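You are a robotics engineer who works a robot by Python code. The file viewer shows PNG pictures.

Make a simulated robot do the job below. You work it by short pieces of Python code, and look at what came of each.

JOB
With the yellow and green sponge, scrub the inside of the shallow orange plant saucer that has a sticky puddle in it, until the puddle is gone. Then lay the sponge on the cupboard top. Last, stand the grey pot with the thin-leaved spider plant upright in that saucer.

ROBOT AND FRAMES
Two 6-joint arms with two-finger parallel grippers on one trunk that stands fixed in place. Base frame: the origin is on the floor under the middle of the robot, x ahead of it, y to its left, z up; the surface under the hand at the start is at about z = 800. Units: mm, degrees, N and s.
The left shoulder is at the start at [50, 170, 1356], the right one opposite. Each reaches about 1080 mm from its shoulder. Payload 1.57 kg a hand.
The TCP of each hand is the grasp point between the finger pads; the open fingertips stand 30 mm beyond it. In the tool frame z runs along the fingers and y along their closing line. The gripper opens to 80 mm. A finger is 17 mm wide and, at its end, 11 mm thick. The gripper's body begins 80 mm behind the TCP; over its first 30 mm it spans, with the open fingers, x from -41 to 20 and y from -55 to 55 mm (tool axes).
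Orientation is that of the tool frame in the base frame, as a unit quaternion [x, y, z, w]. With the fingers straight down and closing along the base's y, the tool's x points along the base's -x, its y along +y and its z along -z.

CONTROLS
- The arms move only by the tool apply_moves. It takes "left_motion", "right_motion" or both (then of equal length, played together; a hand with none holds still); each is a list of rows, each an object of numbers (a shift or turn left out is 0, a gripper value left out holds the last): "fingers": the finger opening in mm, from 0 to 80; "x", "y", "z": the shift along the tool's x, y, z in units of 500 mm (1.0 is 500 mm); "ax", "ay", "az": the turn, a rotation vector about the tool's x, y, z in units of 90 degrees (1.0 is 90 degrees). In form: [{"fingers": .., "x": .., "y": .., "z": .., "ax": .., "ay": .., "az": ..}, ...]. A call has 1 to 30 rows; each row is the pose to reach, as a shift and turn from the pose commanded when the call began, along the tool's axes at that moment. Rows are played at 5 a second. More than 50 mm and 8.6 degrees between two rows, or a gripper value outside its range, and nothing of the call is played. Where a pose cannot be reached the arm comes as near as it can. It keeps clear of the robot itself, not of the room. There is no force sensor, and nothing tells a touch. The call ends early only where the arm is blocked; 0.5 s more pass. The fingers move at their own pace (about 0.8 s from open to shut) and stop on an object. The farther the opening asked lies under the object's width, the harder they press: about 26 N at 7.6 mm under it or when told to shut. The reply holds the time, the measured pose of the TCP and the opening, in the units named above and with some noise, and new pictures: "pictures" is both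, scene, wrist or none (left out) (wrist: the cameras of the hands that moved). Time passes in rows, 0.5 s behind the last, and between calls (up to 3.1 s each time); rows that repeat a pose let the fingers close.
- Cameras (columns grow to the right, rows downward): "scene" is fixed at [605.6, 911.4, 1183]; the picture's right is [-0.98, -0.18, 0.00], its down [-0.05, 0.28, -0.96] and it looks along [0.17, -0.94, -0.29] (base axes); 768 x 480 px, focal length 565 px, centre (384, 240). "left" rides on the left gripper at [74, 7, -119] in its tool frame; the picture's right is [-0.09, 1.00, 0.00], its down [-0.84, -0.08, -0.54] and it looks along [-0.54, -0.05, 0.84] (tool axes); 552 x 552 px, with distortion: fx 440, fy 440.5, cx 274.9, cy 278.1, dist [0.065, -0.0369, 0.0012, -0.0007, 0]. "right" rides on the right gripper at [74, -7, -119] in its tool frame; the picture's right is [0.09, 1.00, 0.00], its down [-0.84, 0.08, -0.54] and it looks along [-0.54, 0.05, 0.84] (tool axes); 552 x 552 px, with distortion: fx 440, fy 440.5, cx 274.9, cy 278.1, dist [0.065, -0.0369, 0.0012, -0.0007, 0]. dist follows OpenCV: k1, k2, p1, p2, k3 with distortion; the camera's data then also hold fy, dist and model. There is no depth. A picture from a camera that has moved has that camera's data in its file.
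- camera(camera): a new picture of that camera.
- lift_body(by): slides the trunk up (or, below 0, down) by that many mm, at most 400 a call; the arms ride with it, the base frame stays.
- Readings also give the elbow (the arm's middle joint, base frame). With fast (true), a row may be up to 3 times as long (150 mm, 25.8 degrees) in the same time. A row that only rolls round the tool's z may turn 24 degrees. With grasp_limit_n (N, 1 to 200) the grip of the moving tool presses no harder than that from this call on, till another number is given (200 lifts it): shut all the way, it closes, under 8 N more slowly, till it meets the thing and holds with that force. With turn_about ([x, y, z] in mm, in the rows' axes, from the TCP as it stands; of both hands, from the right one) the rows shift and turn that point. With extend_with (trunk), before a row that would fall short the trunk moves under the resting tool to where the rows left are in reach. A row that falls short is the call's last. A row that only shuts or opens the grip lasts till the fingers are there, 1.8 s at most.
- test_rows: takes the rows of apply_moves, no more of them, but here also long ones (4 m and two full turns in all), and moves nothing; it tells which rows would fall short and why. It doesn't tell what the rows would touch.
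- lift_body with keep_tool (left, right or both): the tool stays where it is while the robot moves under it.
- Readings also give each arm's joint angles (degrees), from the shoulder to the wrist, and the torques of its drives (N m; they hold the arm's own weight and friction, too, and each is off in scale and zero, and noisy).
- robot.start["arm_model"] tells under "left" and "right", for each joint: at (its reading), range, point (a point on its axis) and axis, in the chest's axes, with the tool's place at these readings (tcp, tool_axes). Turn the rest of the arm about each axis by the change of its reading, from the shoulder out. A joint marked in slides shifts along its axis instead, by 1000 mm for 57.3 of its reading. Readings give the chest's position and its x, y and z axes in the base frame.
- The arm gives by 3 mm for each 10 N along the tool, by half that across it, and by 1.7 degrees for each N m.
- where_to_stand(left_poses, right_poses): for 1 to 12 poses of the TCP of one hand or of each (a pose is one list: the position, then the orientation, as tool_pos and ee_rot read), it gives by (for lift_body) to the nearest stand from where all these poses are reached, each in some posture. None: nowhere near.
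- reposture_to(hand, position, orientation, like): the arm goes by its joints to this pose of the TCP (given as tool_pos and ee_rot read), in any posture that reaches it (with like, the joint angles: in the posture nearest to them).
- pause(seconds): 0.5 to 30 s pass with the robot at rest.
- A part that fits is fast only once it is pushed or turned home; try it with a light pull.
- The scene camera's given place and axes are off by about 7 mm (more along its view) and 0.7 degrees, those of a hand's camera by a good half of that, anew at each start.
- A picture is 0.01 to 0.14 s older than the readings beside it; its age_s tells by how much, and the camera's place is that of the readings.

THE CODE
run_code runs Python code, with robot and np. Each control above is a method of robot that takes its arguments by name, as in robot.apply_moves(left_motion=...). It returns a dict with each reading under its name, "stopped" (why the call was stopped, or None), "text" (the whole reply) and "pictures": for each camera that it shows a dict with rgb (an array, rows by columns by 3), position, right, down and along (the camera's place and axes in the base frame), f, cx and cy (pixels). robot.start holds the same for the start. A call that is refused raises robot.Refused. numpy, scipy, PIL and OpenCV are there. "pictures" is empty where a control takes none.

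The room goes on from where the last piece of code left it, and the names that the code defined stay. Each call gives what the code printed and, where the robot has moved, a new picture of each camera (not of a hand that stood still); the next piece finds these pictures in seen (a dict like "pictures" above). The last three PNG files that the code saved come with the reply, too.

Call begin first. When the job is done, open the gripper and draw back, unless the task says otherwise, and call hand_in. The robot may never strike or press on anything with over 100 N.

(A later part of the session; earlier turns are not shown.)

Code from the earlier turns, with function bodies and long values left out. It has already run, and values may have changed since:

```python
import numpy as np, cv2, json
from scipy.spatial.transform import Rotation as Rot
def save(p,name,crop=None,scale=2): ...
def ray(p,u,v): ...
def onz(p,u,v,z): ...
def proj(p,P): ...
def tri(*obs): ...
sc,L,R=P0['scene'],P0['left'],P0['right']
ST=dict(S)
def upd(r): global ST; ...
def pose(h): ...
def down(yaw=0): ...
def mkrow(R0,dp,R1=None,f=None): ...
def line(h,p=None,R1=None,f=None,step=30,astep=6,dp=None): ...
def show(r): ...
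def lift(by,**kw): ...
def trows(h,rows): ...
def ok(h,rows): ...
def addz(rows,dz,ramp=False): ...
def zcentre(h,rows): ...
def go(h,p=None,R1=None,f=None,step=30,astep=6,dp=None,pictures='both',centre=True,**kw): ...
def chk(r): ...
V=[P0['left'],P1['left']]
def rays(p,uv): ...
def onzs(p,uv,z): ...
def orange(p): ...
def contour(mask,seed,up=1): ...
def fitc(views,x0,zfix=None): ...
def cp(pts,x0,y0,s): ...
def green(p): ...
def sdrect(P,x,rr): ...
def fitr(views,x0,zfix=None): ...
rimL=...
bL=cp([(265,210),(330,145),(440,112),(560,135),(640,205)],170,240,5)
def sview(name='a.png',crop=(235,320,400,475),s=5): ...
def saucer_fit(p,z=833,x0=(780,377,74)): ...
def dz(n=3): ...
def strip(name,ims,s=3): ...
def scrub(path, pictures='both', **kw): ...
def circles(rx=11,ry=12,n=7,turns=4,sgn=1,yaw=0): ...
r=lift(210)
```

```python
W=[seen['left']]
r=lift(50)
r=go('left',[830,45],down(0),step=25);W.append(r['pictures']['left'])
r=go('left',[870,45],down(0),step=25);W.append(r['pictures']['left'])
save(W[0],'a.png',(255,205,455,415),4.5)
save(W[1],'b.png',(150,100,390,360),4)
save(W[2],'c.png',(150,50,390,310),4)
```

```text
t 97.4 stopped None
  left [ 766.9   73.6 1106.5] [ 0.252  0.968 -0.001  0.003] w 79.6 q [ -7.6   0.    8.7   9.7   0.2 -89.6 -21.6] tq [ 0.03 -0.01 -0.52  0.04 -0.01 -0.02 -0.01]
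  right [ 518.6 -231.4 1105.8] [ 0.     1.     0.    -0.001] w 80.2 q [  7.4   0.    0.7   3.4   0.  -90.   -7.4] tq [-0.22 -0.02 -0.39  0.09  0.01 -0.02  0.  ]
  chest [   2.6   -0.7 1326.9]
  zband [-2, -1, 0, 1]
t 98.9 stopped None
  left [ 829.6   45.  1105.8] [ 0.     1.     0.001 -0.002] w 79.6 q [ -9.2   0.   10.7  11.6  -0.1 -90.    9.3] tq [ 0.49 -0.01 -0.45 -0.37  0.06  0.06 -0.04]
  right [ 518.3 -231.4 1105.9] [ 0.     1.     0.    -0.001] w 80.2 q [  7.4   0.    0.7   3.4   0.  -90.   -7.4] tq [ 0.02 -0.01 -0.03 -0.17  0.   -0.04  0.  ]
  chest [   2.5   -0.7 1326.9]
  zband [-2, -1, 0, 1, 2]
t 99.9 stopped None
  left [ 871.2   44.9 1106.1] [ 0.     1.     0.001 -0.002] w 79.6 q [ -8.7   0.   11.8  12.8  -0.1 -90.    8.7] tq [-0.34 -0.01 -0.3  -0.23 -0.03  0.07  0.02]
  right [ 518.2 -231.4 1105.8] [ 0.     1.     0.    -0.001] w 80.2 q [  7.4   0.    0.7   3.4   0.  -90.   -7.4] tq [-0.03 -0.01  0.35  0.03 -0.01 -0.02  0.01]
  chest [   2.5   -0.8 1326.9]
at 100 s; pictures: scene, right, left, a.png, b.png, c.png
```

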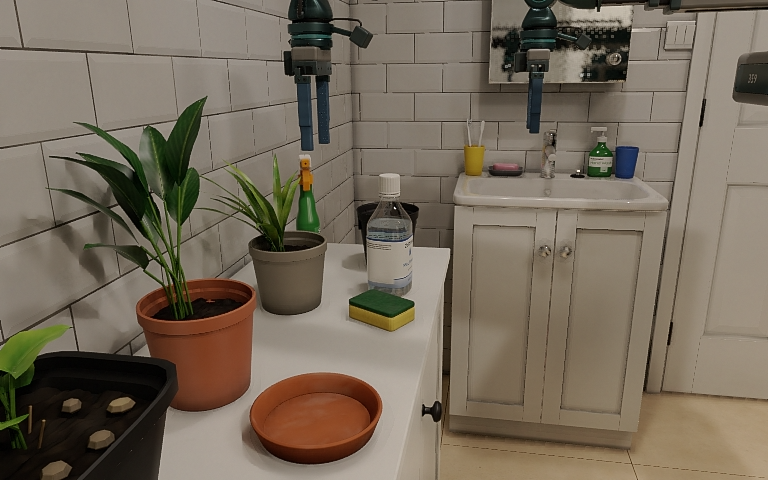

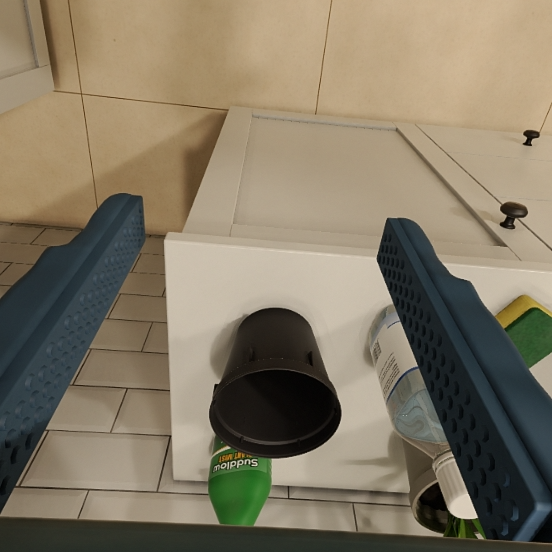

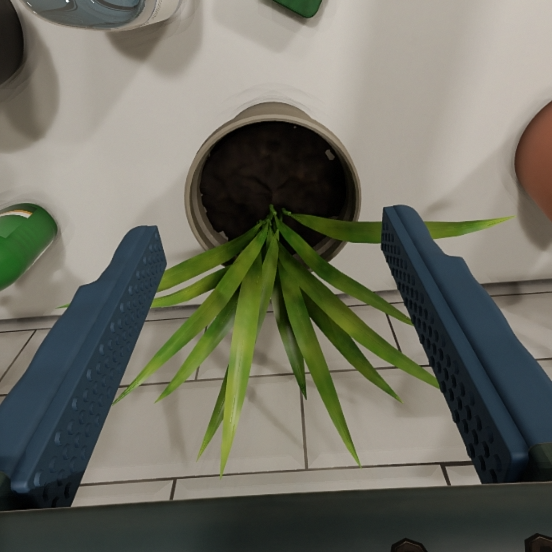

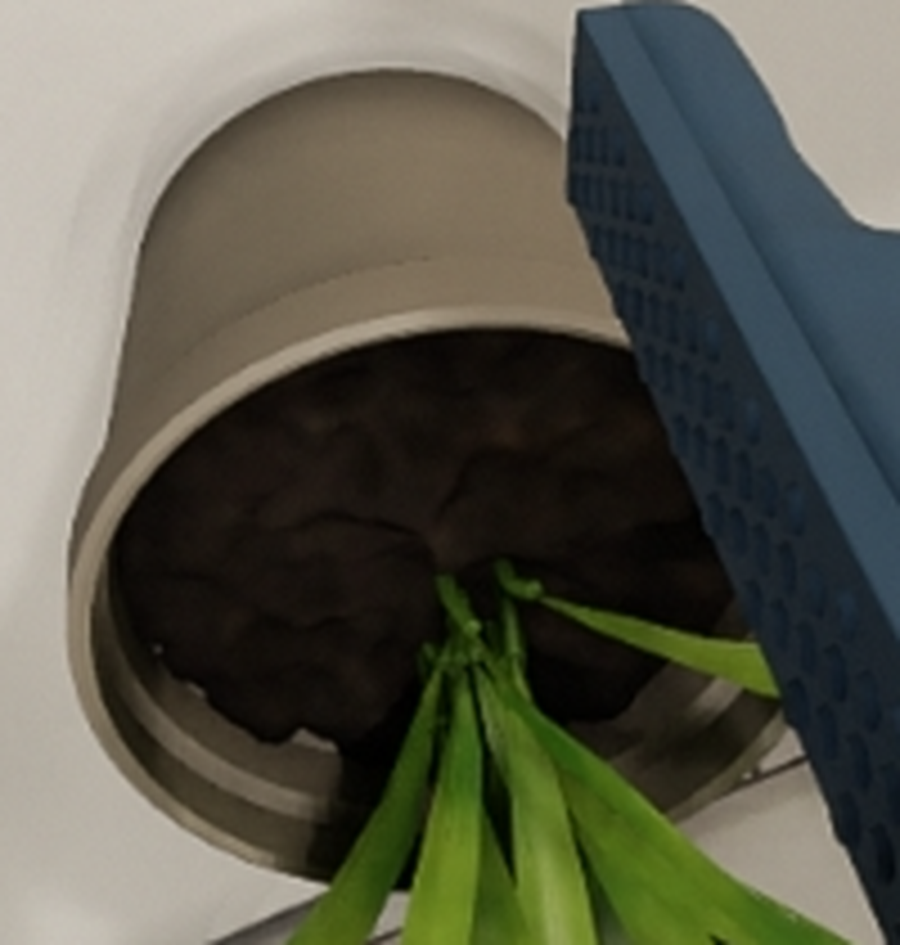

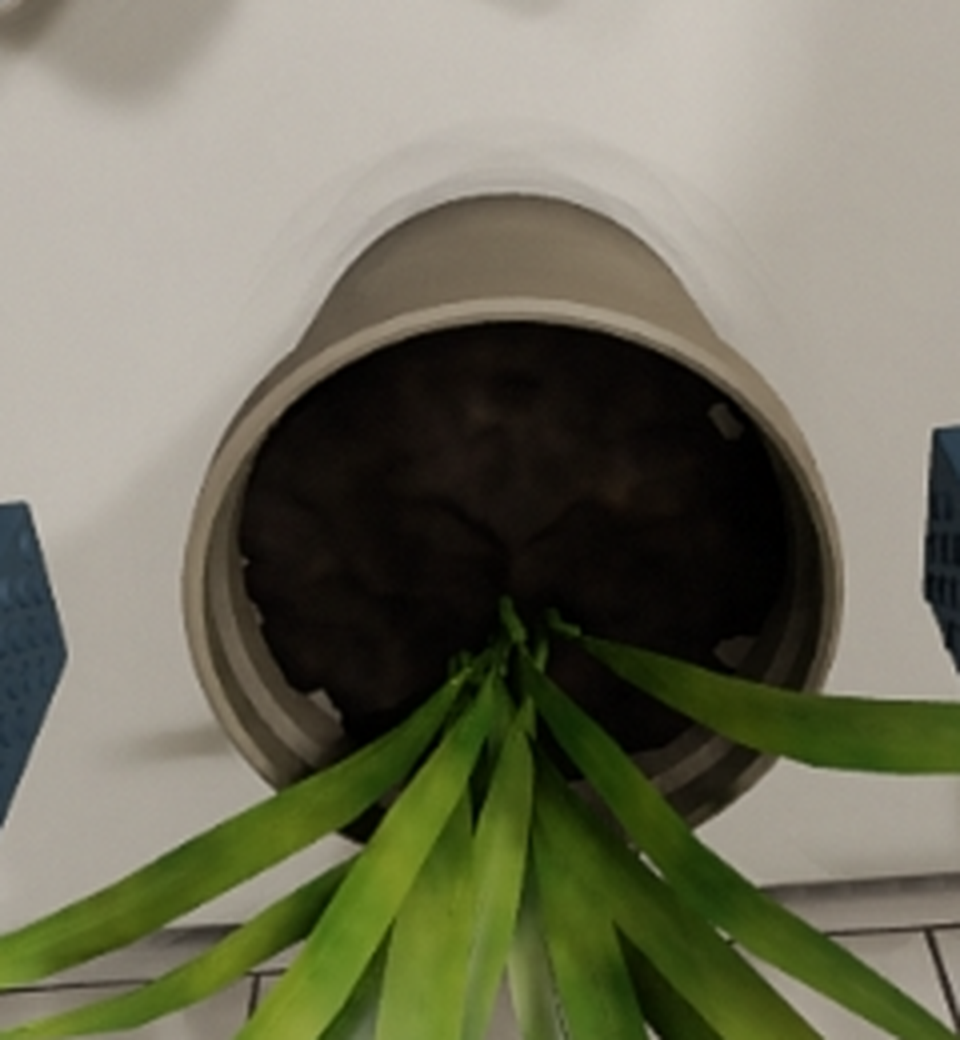

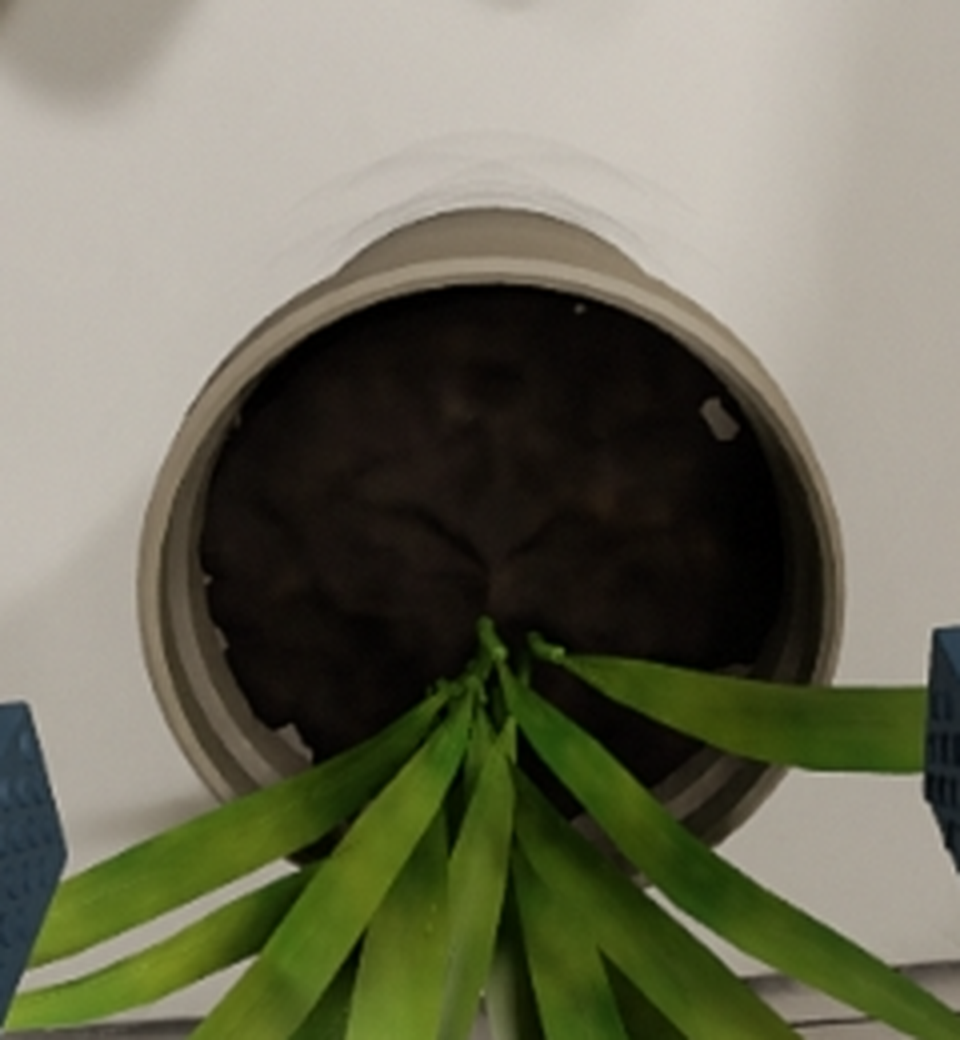

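```python
o0=cp([(480,308),(330,330),(200,398),(100,505),(68,630),(100,745),(190,830),(290,880)],255,205,4.5)
o1=cp([(520,297),(380,318),(260,405),(195,520),(183,610),(215,715),(270,785),(660,325),(780,420),(835,530),(838,650),(740,795)],150,100,4)
o2=cp([(490,257),(350,282),(230,365),(155,490),(137,600),(165,715),(215,795),(630,283),(760,378),(830,500),(843,620),(770,790)],150,50,4)
print('outer',fitc([(V[5],rimL),(W[0],o0),(W[1],o1),(W[2],o2)],[930,40,66,910]))
i2=cp([(490,284),(350,313),(245,390),(178,495),(160,595),(185,705),(630,308),(740,388),(812,510),(822,620)],150,50,4)
i1=cp([(520,321),(380,346),(275,420),(215,525),(204,610),(235,715),(660,351),(762,432),(817,540),(820,640)],150,100,4)
i0=cp([(480,328),(330,358),(200,428),(118,520),(90,630),(120,735)],255,205,4.5)
print('inner',fitc([(W[0],i0),(W[1],i1),(W[2],i2)],[930,40,62,910]))
def t3(a,b,c):
    obs=[]
    if a: obs.append((W[0],*cp([a],255,205,4.5)[0]))
    if b: obs.append((W[1],*cp([b],150,100,4)[0]))
    if c: obs.append((W[2],*cp([c],150,50,4)[0]))
    return tri(*obs)
print('soil patch',t3((300,730),(320,690),(290,724)))
print('soil patch2',t3((158,650),(245,561),(207,580)))
print('soil centre',t3((440,560),(512,560),(492,585)))
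print('orange spot',t3((510,440),(618,493),(608,503)))
print('stem',t3((445,578),(506,598),(486,620)))
print('leaf +y',tri((W[2],514,217),(V[5],419,396),(V[0],308,307)))
print('leaf -y',tri((W[2],58,307),(V[5],110,455)))
print('leaf a',tri((W[2],221,478),(sc,275,154)),tri((W[2],360,466),(sc,226,161)),tri((W[2],402,402),(sc,211,198)),tri((W[2],402,402),(sc,199,175)),tri((W[2],111,404),(sc,298,170)))
for z in (803,805): print(fitc([(W[1],cp([(340,280),(420,212),(510,193),(600,212),(675,280)],150,100,4)),(W[0],cp([(150,220),(250,105),(390,68),(520,105)],255,205,4.5)),(V[5],bL)],[930,40,52,803],zfix=z))
```

```text
outer (array([931.252,  36.264,  66.05 , 916.971]), np.float64(0.414288610578879))
inner (array([930.951,  36.301,  61.959, 918.107]), np.float64(0.5019195991283922))
soil patch (array([961.67 ,  -9.897, 889.272]), [0.1, 0.7, 0.7])
soil patch2 (array([927.913, -21.194, 889.647]), [0.2, 0.7, 0.6])
soil centre (array([929.114,  36.699, 900.304]), [1.2, 2.2, 1.1])
orange spot (array([916.144,  59.591, 897.098]), [0.3, 1.2, 1.3])
stem (array([939.729,  34.092, 893.932]), [0.2, 0.8, 0.8])
leaf +y (array([925.474, 183.468, 980.544]), [0.2, 0.9, 0.8])
leaf -y (array([ 948.747,  -96.089, 1004.135]), [0.9, 0.9])
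leaf a (array([ 975.889,    4.041, 1072.271]), [30.0, 30.0]) (array([1021.152,   76.566, 1057.747]), [14.8, 14.8]) (array([1033.579,  114.3  , 1003.888]), [14.1, 14.1]) (array([1036.523,  114.895, 1025.823]), [4.6, 4.6]) (array([ 964.676,  -63.735, 1030.319]), [30.3, 30.3])
(array([930.341,  35.628,  50.766, 803.   ]), np.float64(0.35816342327310124))
(array([929.66 ,  35.8  ,  50.895, 803.   ]), np.float64(0.21546903979642806))
at 100 s; pictures: none, as the robot has not moved
```

```python
LW=220.0
def ori(yaw,tilt): return Rot.from_euler('y',-tilt,degrees=True)*down(yaw)
def line(h,p=None,R1=None,f=None,step=30,astep=6,dp=None):
    p0,R0=pose(h)
    if R1 is None: R1=R0
    w0=p0-LW*R0.apply([0,0,1])
    if dp is not None: p=p0[:2]+np.array(dp[:2])
    if p is None: p=p0[:2]
    w1=np.array([p[0],p[1],0.])-LW*R1.apply([0,0,1]); w1[2]=w0[2]
    rv=(R0.inv()*R1).as_rotvec()
    n=int(max(1,np.ceil(np.linalg.norm(np.array(p[:2])-p0[:2])/step),np.ceil(np.degrees(np.linalg.norm(rv))/astep)))
    rows=[]
    for i in range(1,n+1):
        s=i/n;Ri=R0*Rot.from_rotvec(rv*s)
        rows.append(mkrow(R0,w0+(w1-w0)*s+LW*Ri.apply([0,0,1])-p0,Ri,f))
    return rows
r=go('left',[840,40],ori(-90,8),f=26,astep=7,pictures='none')
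r=lift(-110)
r=go('left',[865,36],ori(-90,8))
W.append(r['pictures']['left'])
p=sview('a.png',(200,90,400,330),4)
```

```text
zband [-2, -1, 0, 1, 2]
t 102.9 stopped None
  left [ 838.1   40.2 1108. ] [0.704 0.706 0.052 0.051] w 26.0 q [ -9.8   0.   10.1  10.9  -1.6 -81.8 -79.9] tq [-0.25 -0.01  0.17  0.13 -0.13  0.21  0.03]
  right [ 518.3 -231.5 1105.8] [ 0.     1.     0.    -0.001] w 80.2 q [  7.4   0.    0.7   3.4   0.  -90.   -7.4] tq [-0.04 -0.01  0.04 -0.05 -0.01 -0.02  0.  ]
  chest [   2.5   -0.8 1326.9]
t 104.7 stopped None
  left [839.5  40.5 998.3] [0.702 0.708 0.052 0.052] w 26.0 q [ -9.8   0.   10.1  10.9  -1.6 -81.7 -79.7] tq [-0.1  -0.01  0.18  0.29 -0.04  0.11  0.01]
  right [ 518.7 -231.9  996.1] [ 0.     1.     0.    -0.001] w 80.2 q [  7.4   0.    0.7   3.4   0.  -90.   -7.4] tq [ 0.23 -0.02  0.42 -0.18 -0.02 -0.02  0.02]
  chest [   2.3   -1.  1217. ]
  zband [-2, -1, 0, 1, 2]
t 105.4 stopped None
  left [864.7  35.  998. ] [0.709 0.702 0.047 0.047] w 26.0 q [ -9.7   0.   10.9  11.7  -1.3 -82.4 -80.6] tq [-0.07 -0.02 -0.57 -0.49 -0.03  0.19 -0.02]
  right [ 519.  -231.9  996. ] [ 0.     1.     0.    -0.001] w 80.2 q [  7.4   0.    0.7   3.4   0.  -90.   -7.5] tq [ 0.16 -0.01 -0.1  -0.16  0.   -0.01  0.01]
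  chest [   2.5   -1.1 1216.9]
at 105 s; pictures: scene, right, left, a.png
```

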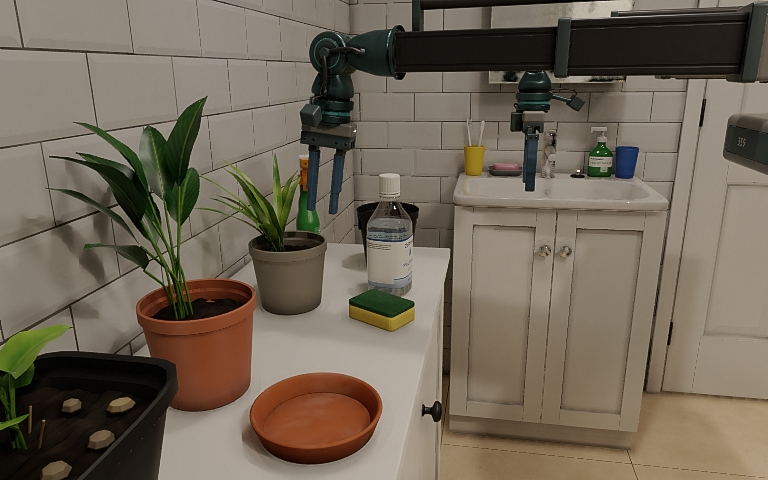

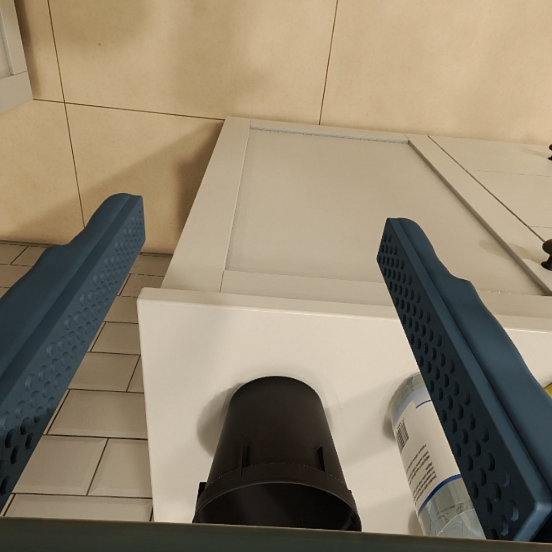

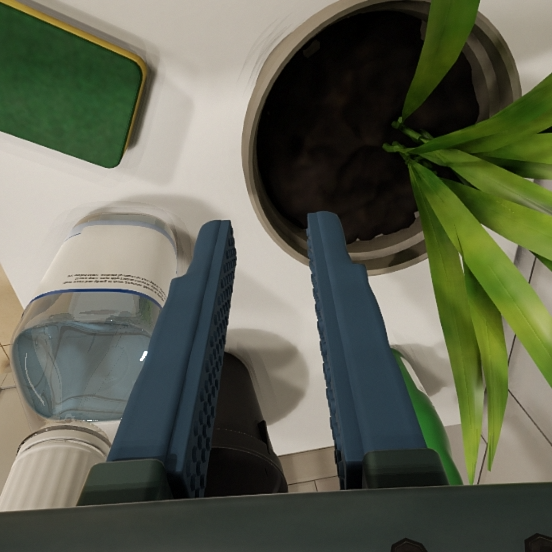

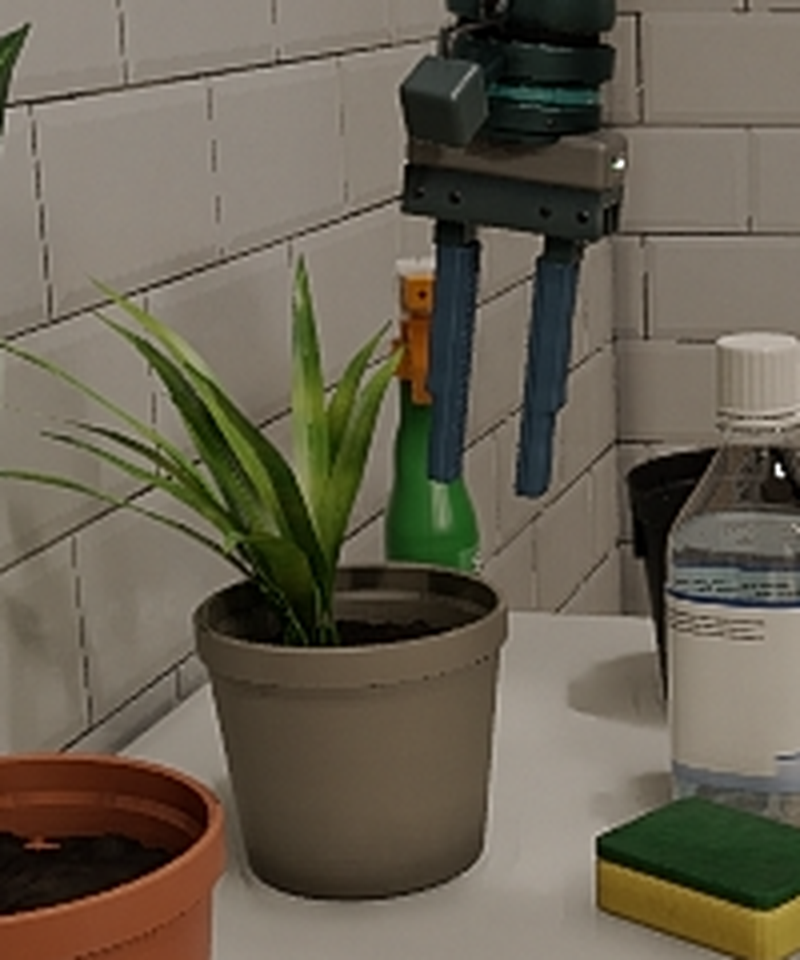

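```python
p=W[-1]
pts=[(242,150),(250,200),(275,240),(400,270),(425,258),(519,85),(505,45),(255,90),(290,35)]
for z in (915,917,919): print(z,fitc([(p,np.array(pts,float))],[930,40,66,910],zfix=z))
tp,tR=pose('left')
print(proj(p,[tp+tR.apply(v) for v in ([8.5,-13,30],[8.5,13,30],[0,0,30])]))
r=lift(-57)
save(robot.camera(camera='left')['pictures']['left'],'b.png',(170,60,400,330),3.5)
p=sview('a.png',(240,170,370,325),6)
```

```text
915 (array([928.088,  38.149,  66.857, 910.   ]), np.float64(0.4759677999200562))
917 (array([927.377,  38.851,  66.195, 910.   ]), np.float64(0.4733971907755148))
919 (array([926.667,  39.553,  65.534, 910.   ]), np.float64(0.4707067033165657))
[[236.88  210.88 ]
 [307.784 205.039]
 [274.281 228.926]]
t 106.6 stopped None
  left [863.2  35.7 942.4] [0.709 0.702 0.047 0.048] w 26.0 q [ -9.7   0.   10.9  11.7  -1.3 -82.2 -80.6] tq [ 0.53 -0.02  0.12  0.07 -0.04  0.05 -0.04]
  right [ 518.4 -231.1  940.7] [ 0.     1.     0.    -0.001] w 80.2 q [  7.4   0.    0.7   3.4   0.  -90.   -7.4] tq [-0.44 -0.01  0.31 -0.18 -0.03 -0.04  0.02]
  chest [   0.6    1.  1161.2]
at 107 s; pictures: scene, right, left, b.png, a.png
```

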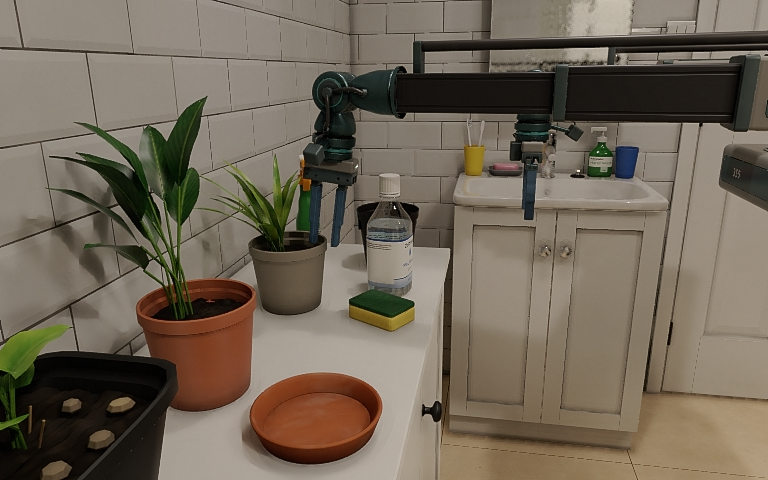

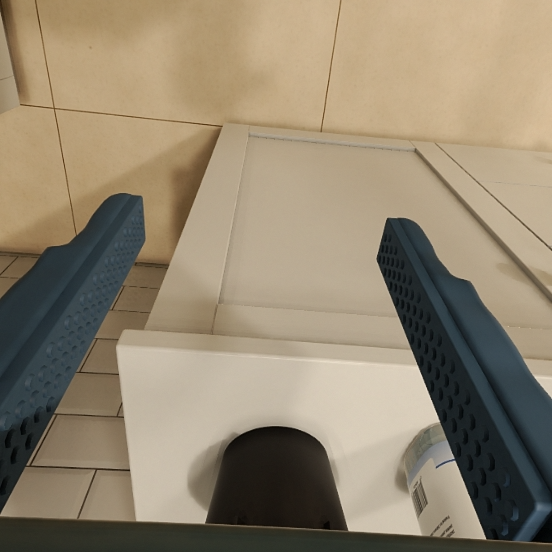

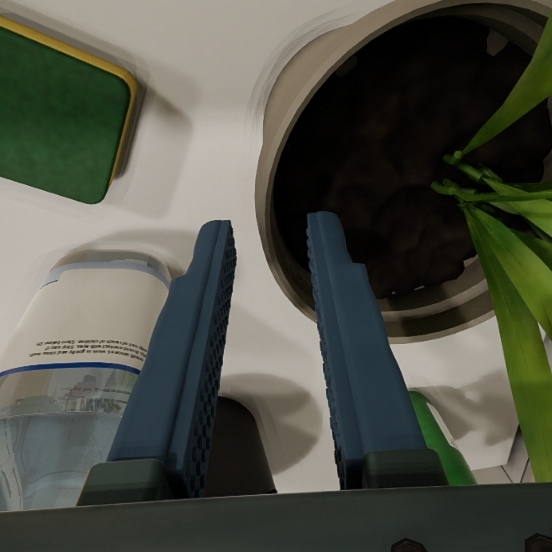

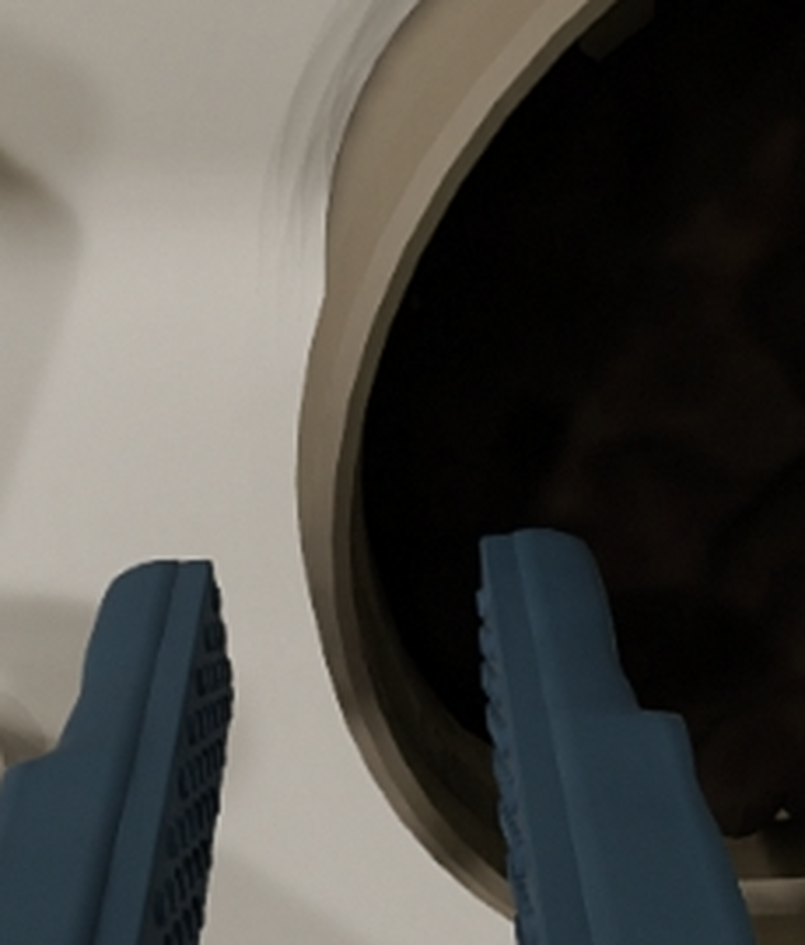

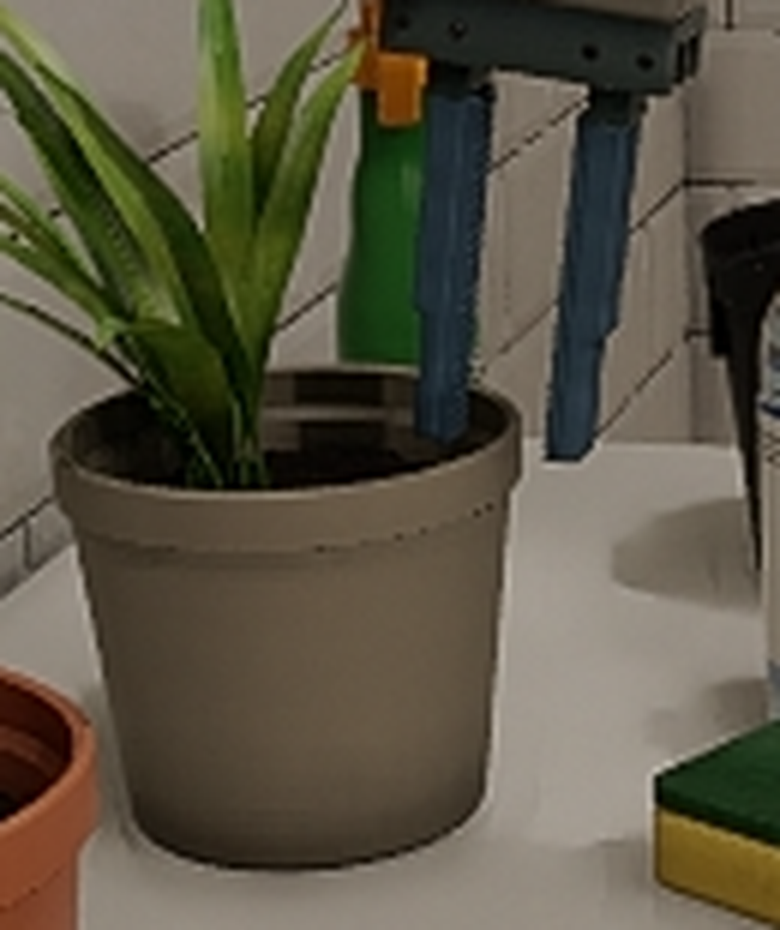

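```python
p=seen['left']
pts=np.vstack([cp([(333,560),(336,450),(362,340),(410,225),(490,100),(570,10),(365,740),(440,855)],170,60,3.5),[(420,344),(480,333)]])
for z in (915,917,919): print(z,fitc([(p,pts)],[930,40,66,910],zfix=z))
r=go('left',[863.5,37.5],ori(-90,8),pictures='none')
def st(): print(ST['left_tool_pos'],ST['right_tool_pos'][2],ST['left_grip_width'],ST['left_joint angles'][4:],ST['left_joint torques'])
for d in (-8,-4,-3,-3):
    upd(robot.lift_body(by=d)); st()
save(robot.camera(camera='left')['pictures']['left'],'b.png',(170,100,400,370),3.5)
p=sview('a.png',(240,170,370,325),6)
```

```text
915 (array([933.097,  34.874,  68.526, 910.   ]), np.float64(0.1391931192027016))
917 (array([934.242,  35.399,  69.624, 910.   ]), np.float64(0.2386994274175791))
919 (array([931.012,  36.909,  66.676, 910.   ]), np.float64(0.1371624507923883))
  zband [-2, -1, 0, 1, 2, 3]
t 107.1 stopped None
  left [864.7  37.8 941.3] [0.705 0.706 0.051 0.05 ] w 26.0 q [ -9.6   0.   10.8  11.7  -1.5 -81.9 -80.2] tq [ 0.16 -0.02 -0.19 -0.11 -0.11  0.23  0.04]
  right [ 518.5 -231.1  940.6] [ 0.     1.     0.    -0.001] w 80.2 q [  7.4   0.    0.7   3.4   0.  -90.   -7.4] tq [ 0.04 -0.01 -0.25 -0.01 -0.01 -0.03  0.01]
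  chest [   0.7    1.  1161.2]
[865.1, 36.6, 933.8] 931.0 26.0 [-1.5, -81.8, -80.1] [-0.12, -0.01, -0.31, -0.18, -0.05, 0.14, 0.0]
[863.5, 37.1, 929.7] 927.9 26.0 [-1.5, -81.9, -80.1] [0.16, -0.01, 0.11, 0.16, -0.03, 0.07, -0.02]
[865.2, 37.8, 925.6] 924.5 26.0 [-1.5, -81.9, -80.2] [0.4, -0.01, -0.45, -0.43, -0.05, 0.13, -0.01]
[865.4, 37.1, 923.7] 921.1 26.0 [-1.5, -81.9, -80.1] [-0.12, -0.01, -0.21, -0.07, -0.06, 0.14, 0.0]
at 110 s; pictures: scene, right, left, b.png, a.png
```

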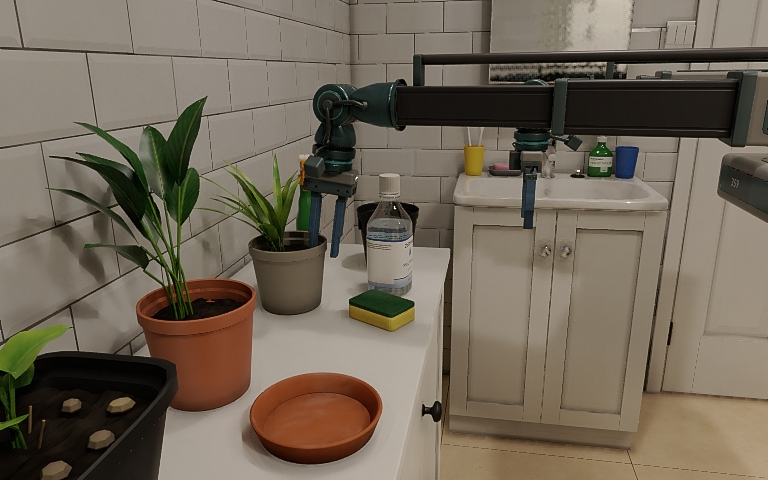

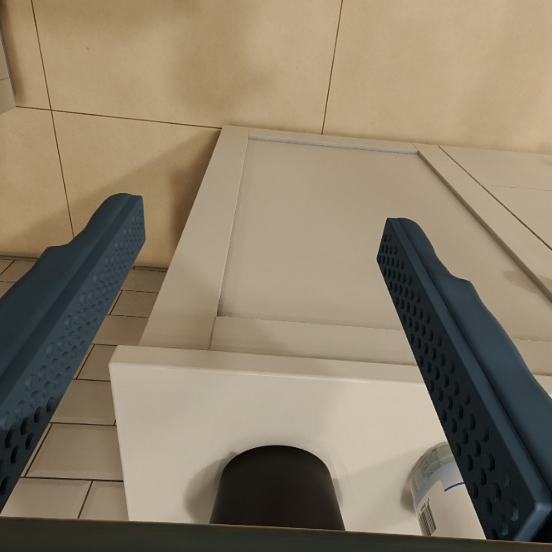

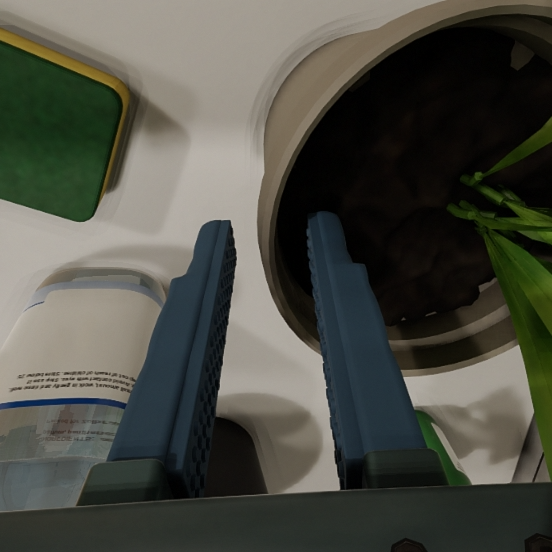

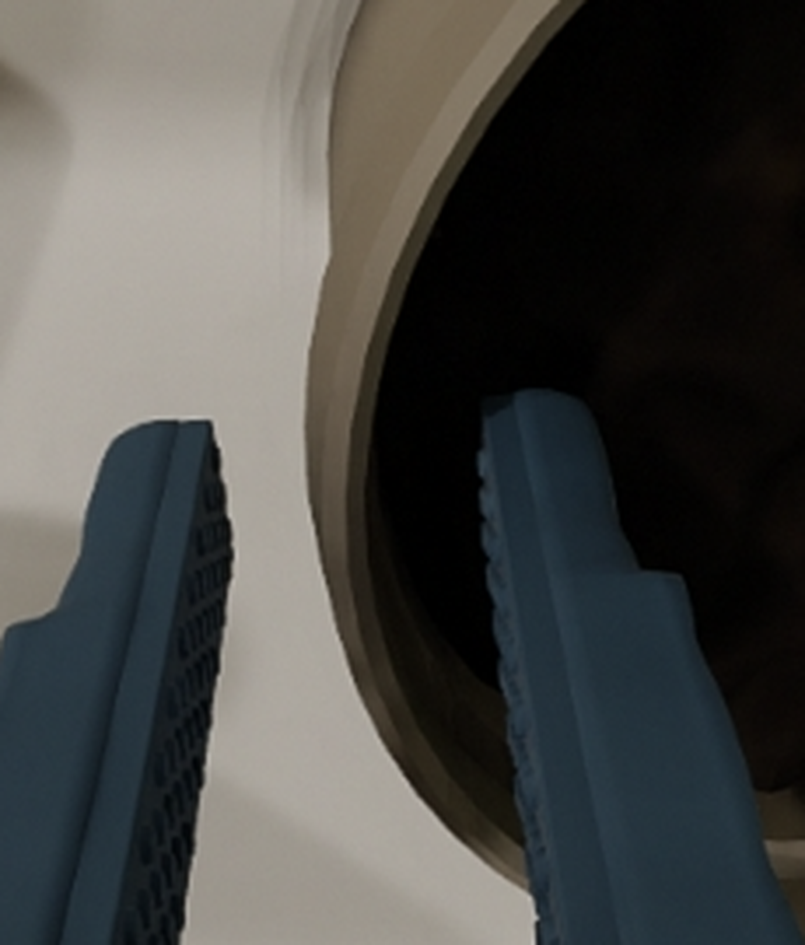

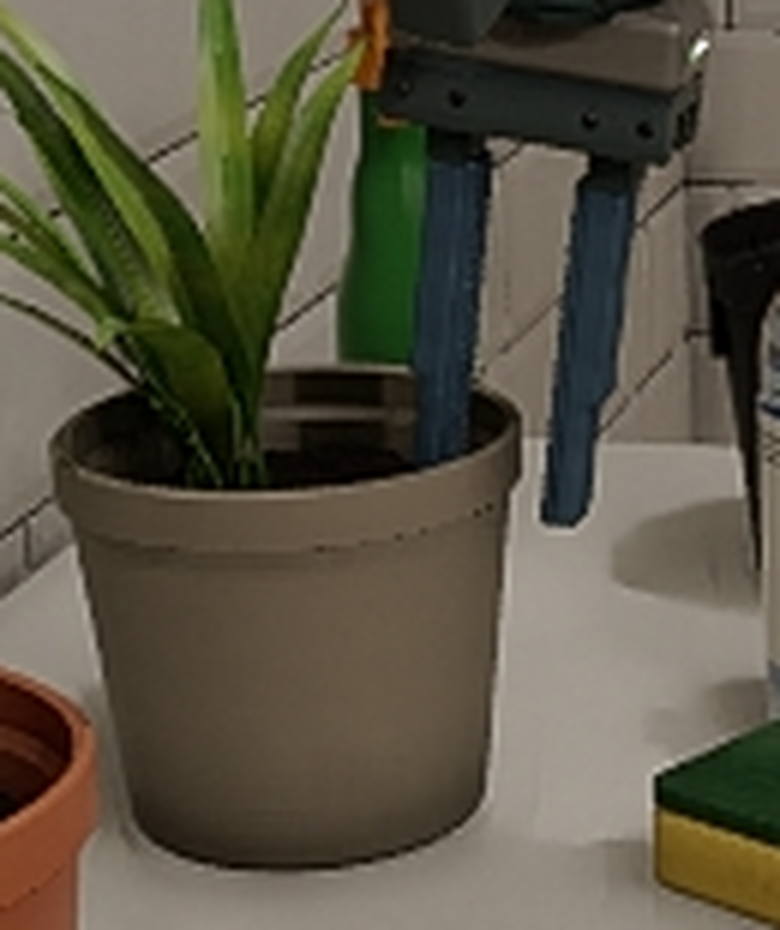

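```python
r=upd(robot.apply_moves(left_motion=[{'fingers':f} for f in (20,14,9,4,0,0)],pictures='both'));st()
save(r['pictures']['left'],'b.png',(170,100,400,370),3.5)
G0=r['pictures']['left']
p=sview('a.png',(240,170,370,325),6)
```

```text
[865.4, 37.3, 923.6] 921.1 8.6 [-1.1, -81.9, -80.1] [-1.31, 0.0, -1.06, -1.2, 0.25, -0.13, -0.05]
at 112 s; pictures: scene, left, b.png, a.png
```

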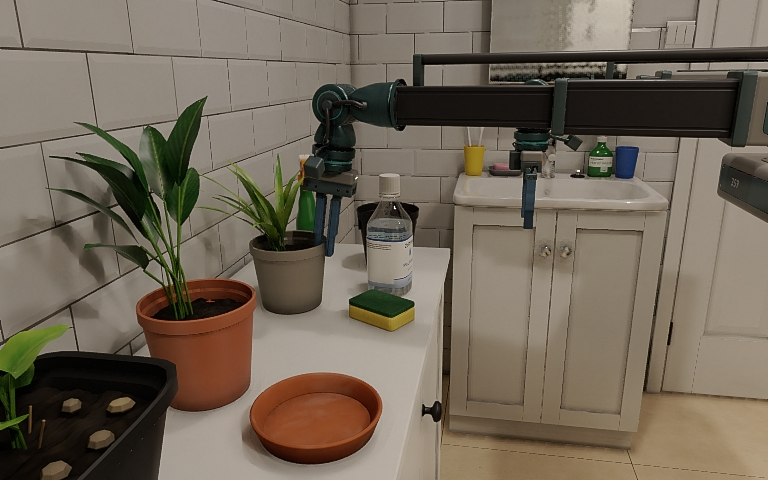

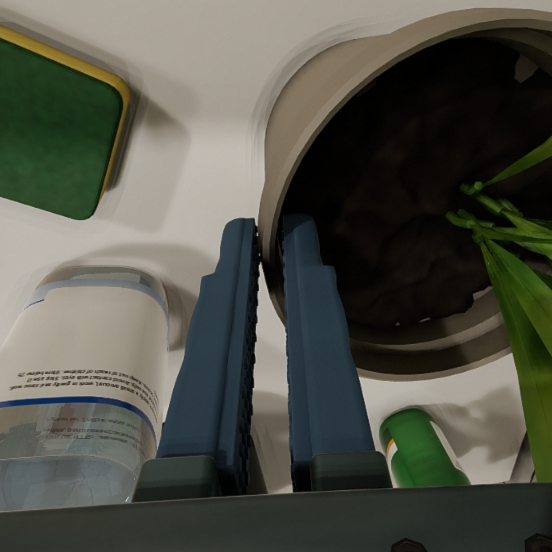

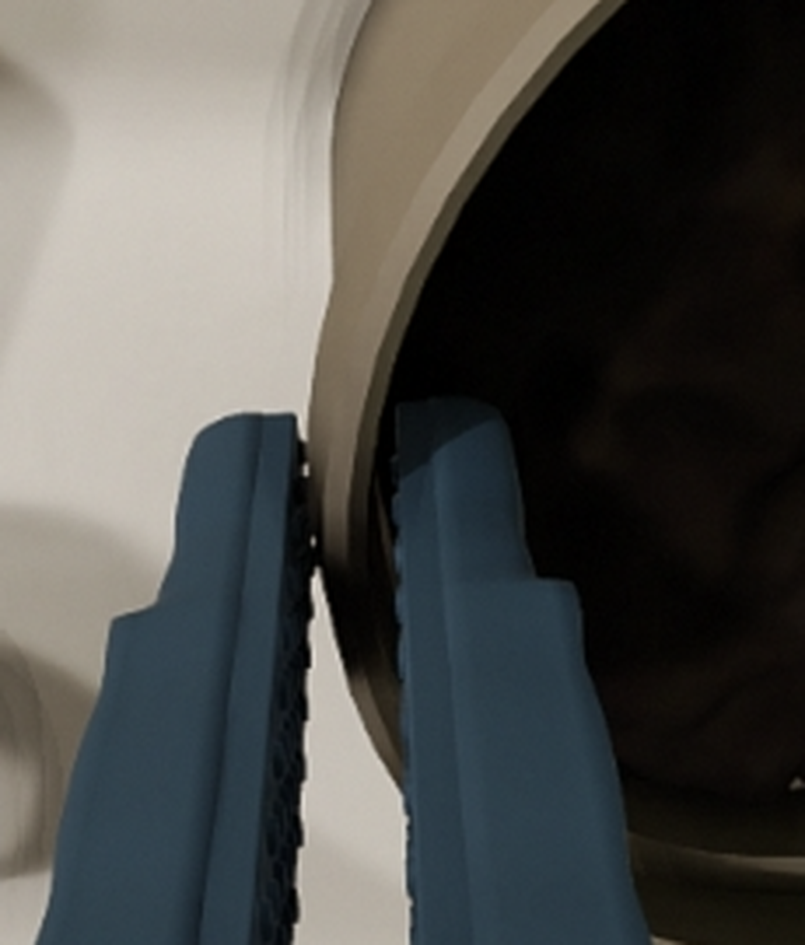

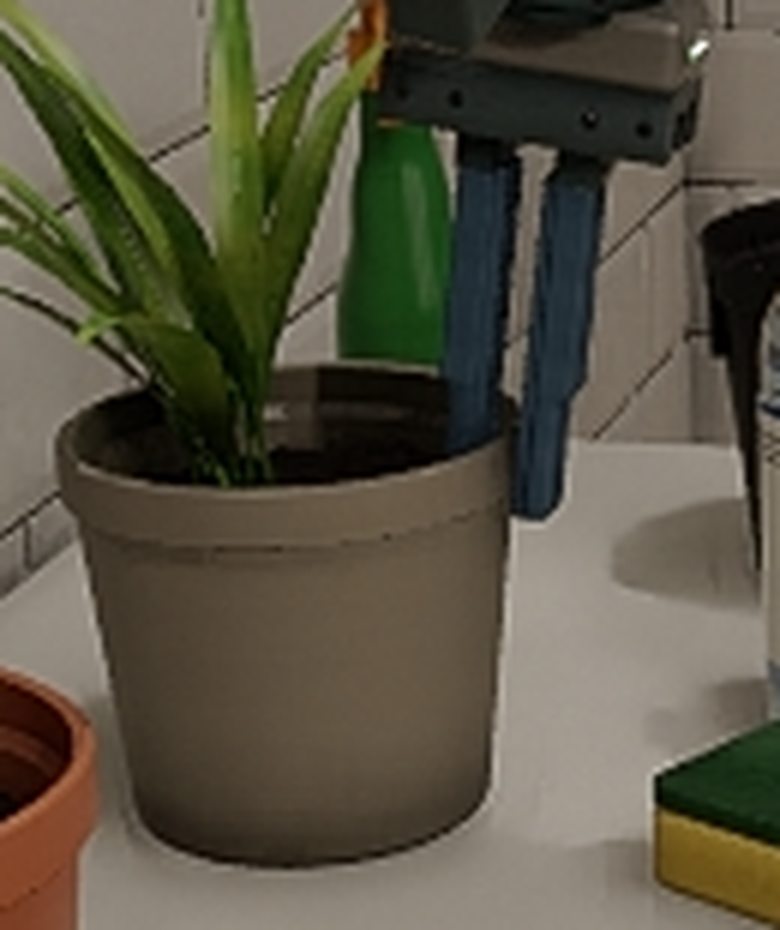

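```python
ims=[]
for d in (6,8):
    upd(robot.lift_body(by=d)); st()
    ims.append(robot.camera(camera='scene')['pictures']['scene']['rgb'][170:325,235:365])
upd(robot.pause(seconds=2)); st()
ims.append(robot.camera(camera='scene')['pictures']['scene']['rgb'][170:325,235:365])
strip('a.png',ims,4)
```

```text
[865.1, 38.4, 930.0] 927.3 8.5 [-1.1, -82.1, -80.2] [0.34, -0.03, -0.61, -0.48, -0.09, 0.26, -0.03]
[864.8, 38.2, 936.3] 934.9 8.8 [-1.1, -82.3, -80.3] [0.47, -0.01, 0.4, 0.55, -0.19, 0.53, 0.0]
[864.9, 38.1, 936.3] 934.9 8.7 [-1.1, -82.3, -80.3] [0.29, -0.01, 0.24, 0.08, -0.14, 0.65, 0.01]
at 116 s; pictures: scene, right, left, a.png
```

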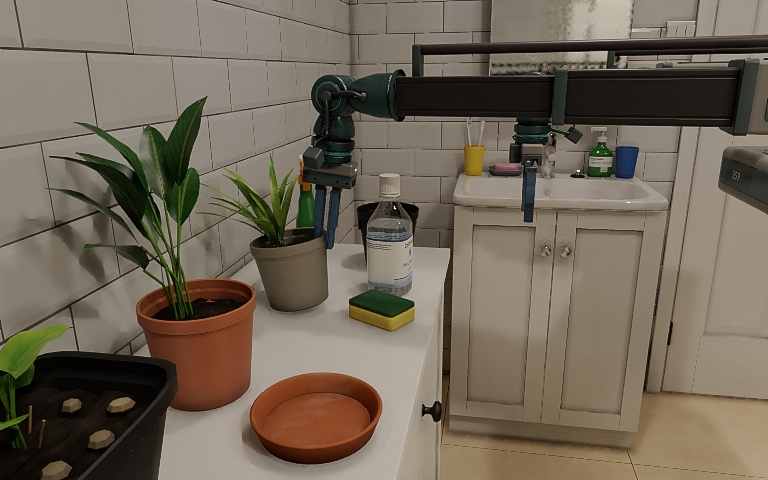

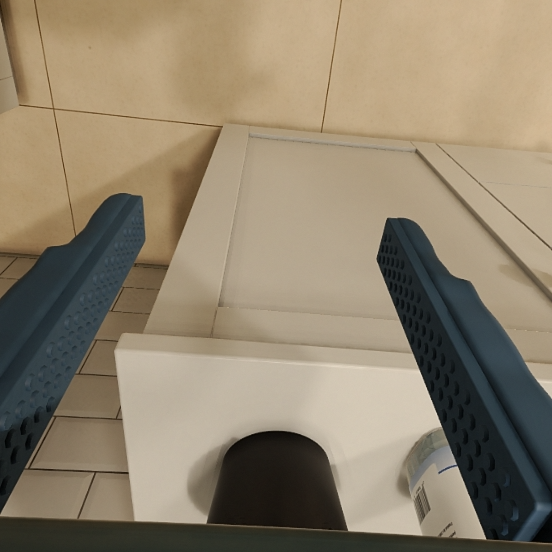

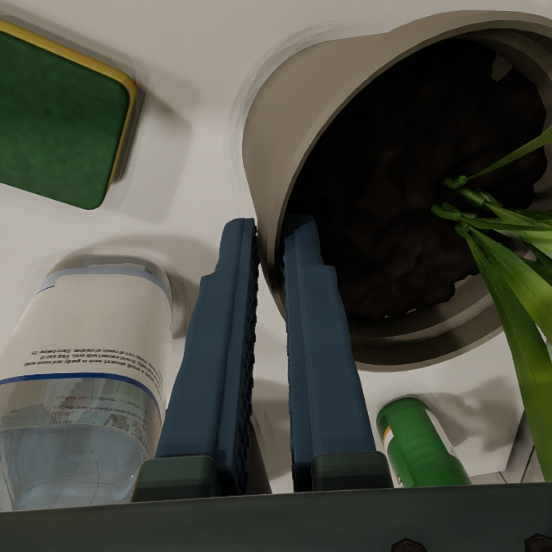

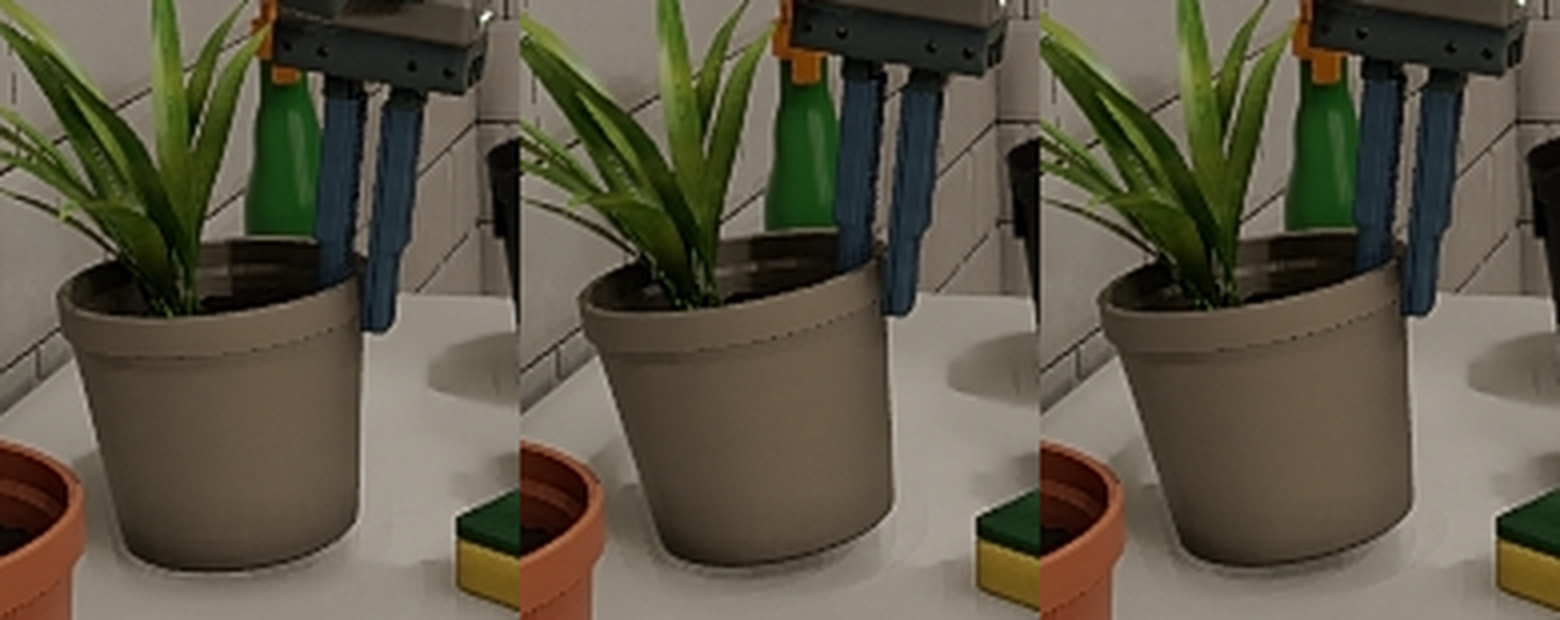

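```python
ims=[];GL=[]
for d in (6,6):
    upd(robot.lift_body(by=d)); st()
    ims.append(robot.camera(camera='scene')['pictures']['scene']['rgb'][170:325,235:365]);GL.append(robot.camera(camera='left')['pictures']['left'])
upd(robot.pause(seconds=3)); st()
ims.append(robot.camera(camera='scene')['pictures']['scene']['rgb'][170:325,235:365]);GL.append(robot.camera(camera='left')['pictures']['left'])
strip('a.png',ims,4)
strip('b.png',[g['rgb'][0:400,220:552] for g in GL],1.5)
```

```text
[865.7, 38.0, 943.9] 942.2 8.8 [-1.4, -82.1, -80.2] [0.57, -0.01, 0.01, 0.23, -0.07, 0.67, -0.04]
[865.7, 38.5, 949.2] 947.8 8.8 [-1.4, -82.1, -80.2] [0.18, 0.0, -0.09, 0.07, -0.15, 0.71, -0.01]
[865.6, 38.5, 949.1] 947.7 8.8 [-1.4, -82.1, -80.2] [0.16, -0.01, -0.42, -0.27, -0.16, 0.78, 0.0]
at 121 s; pictures: scene, right, left, a.png, b.png
```

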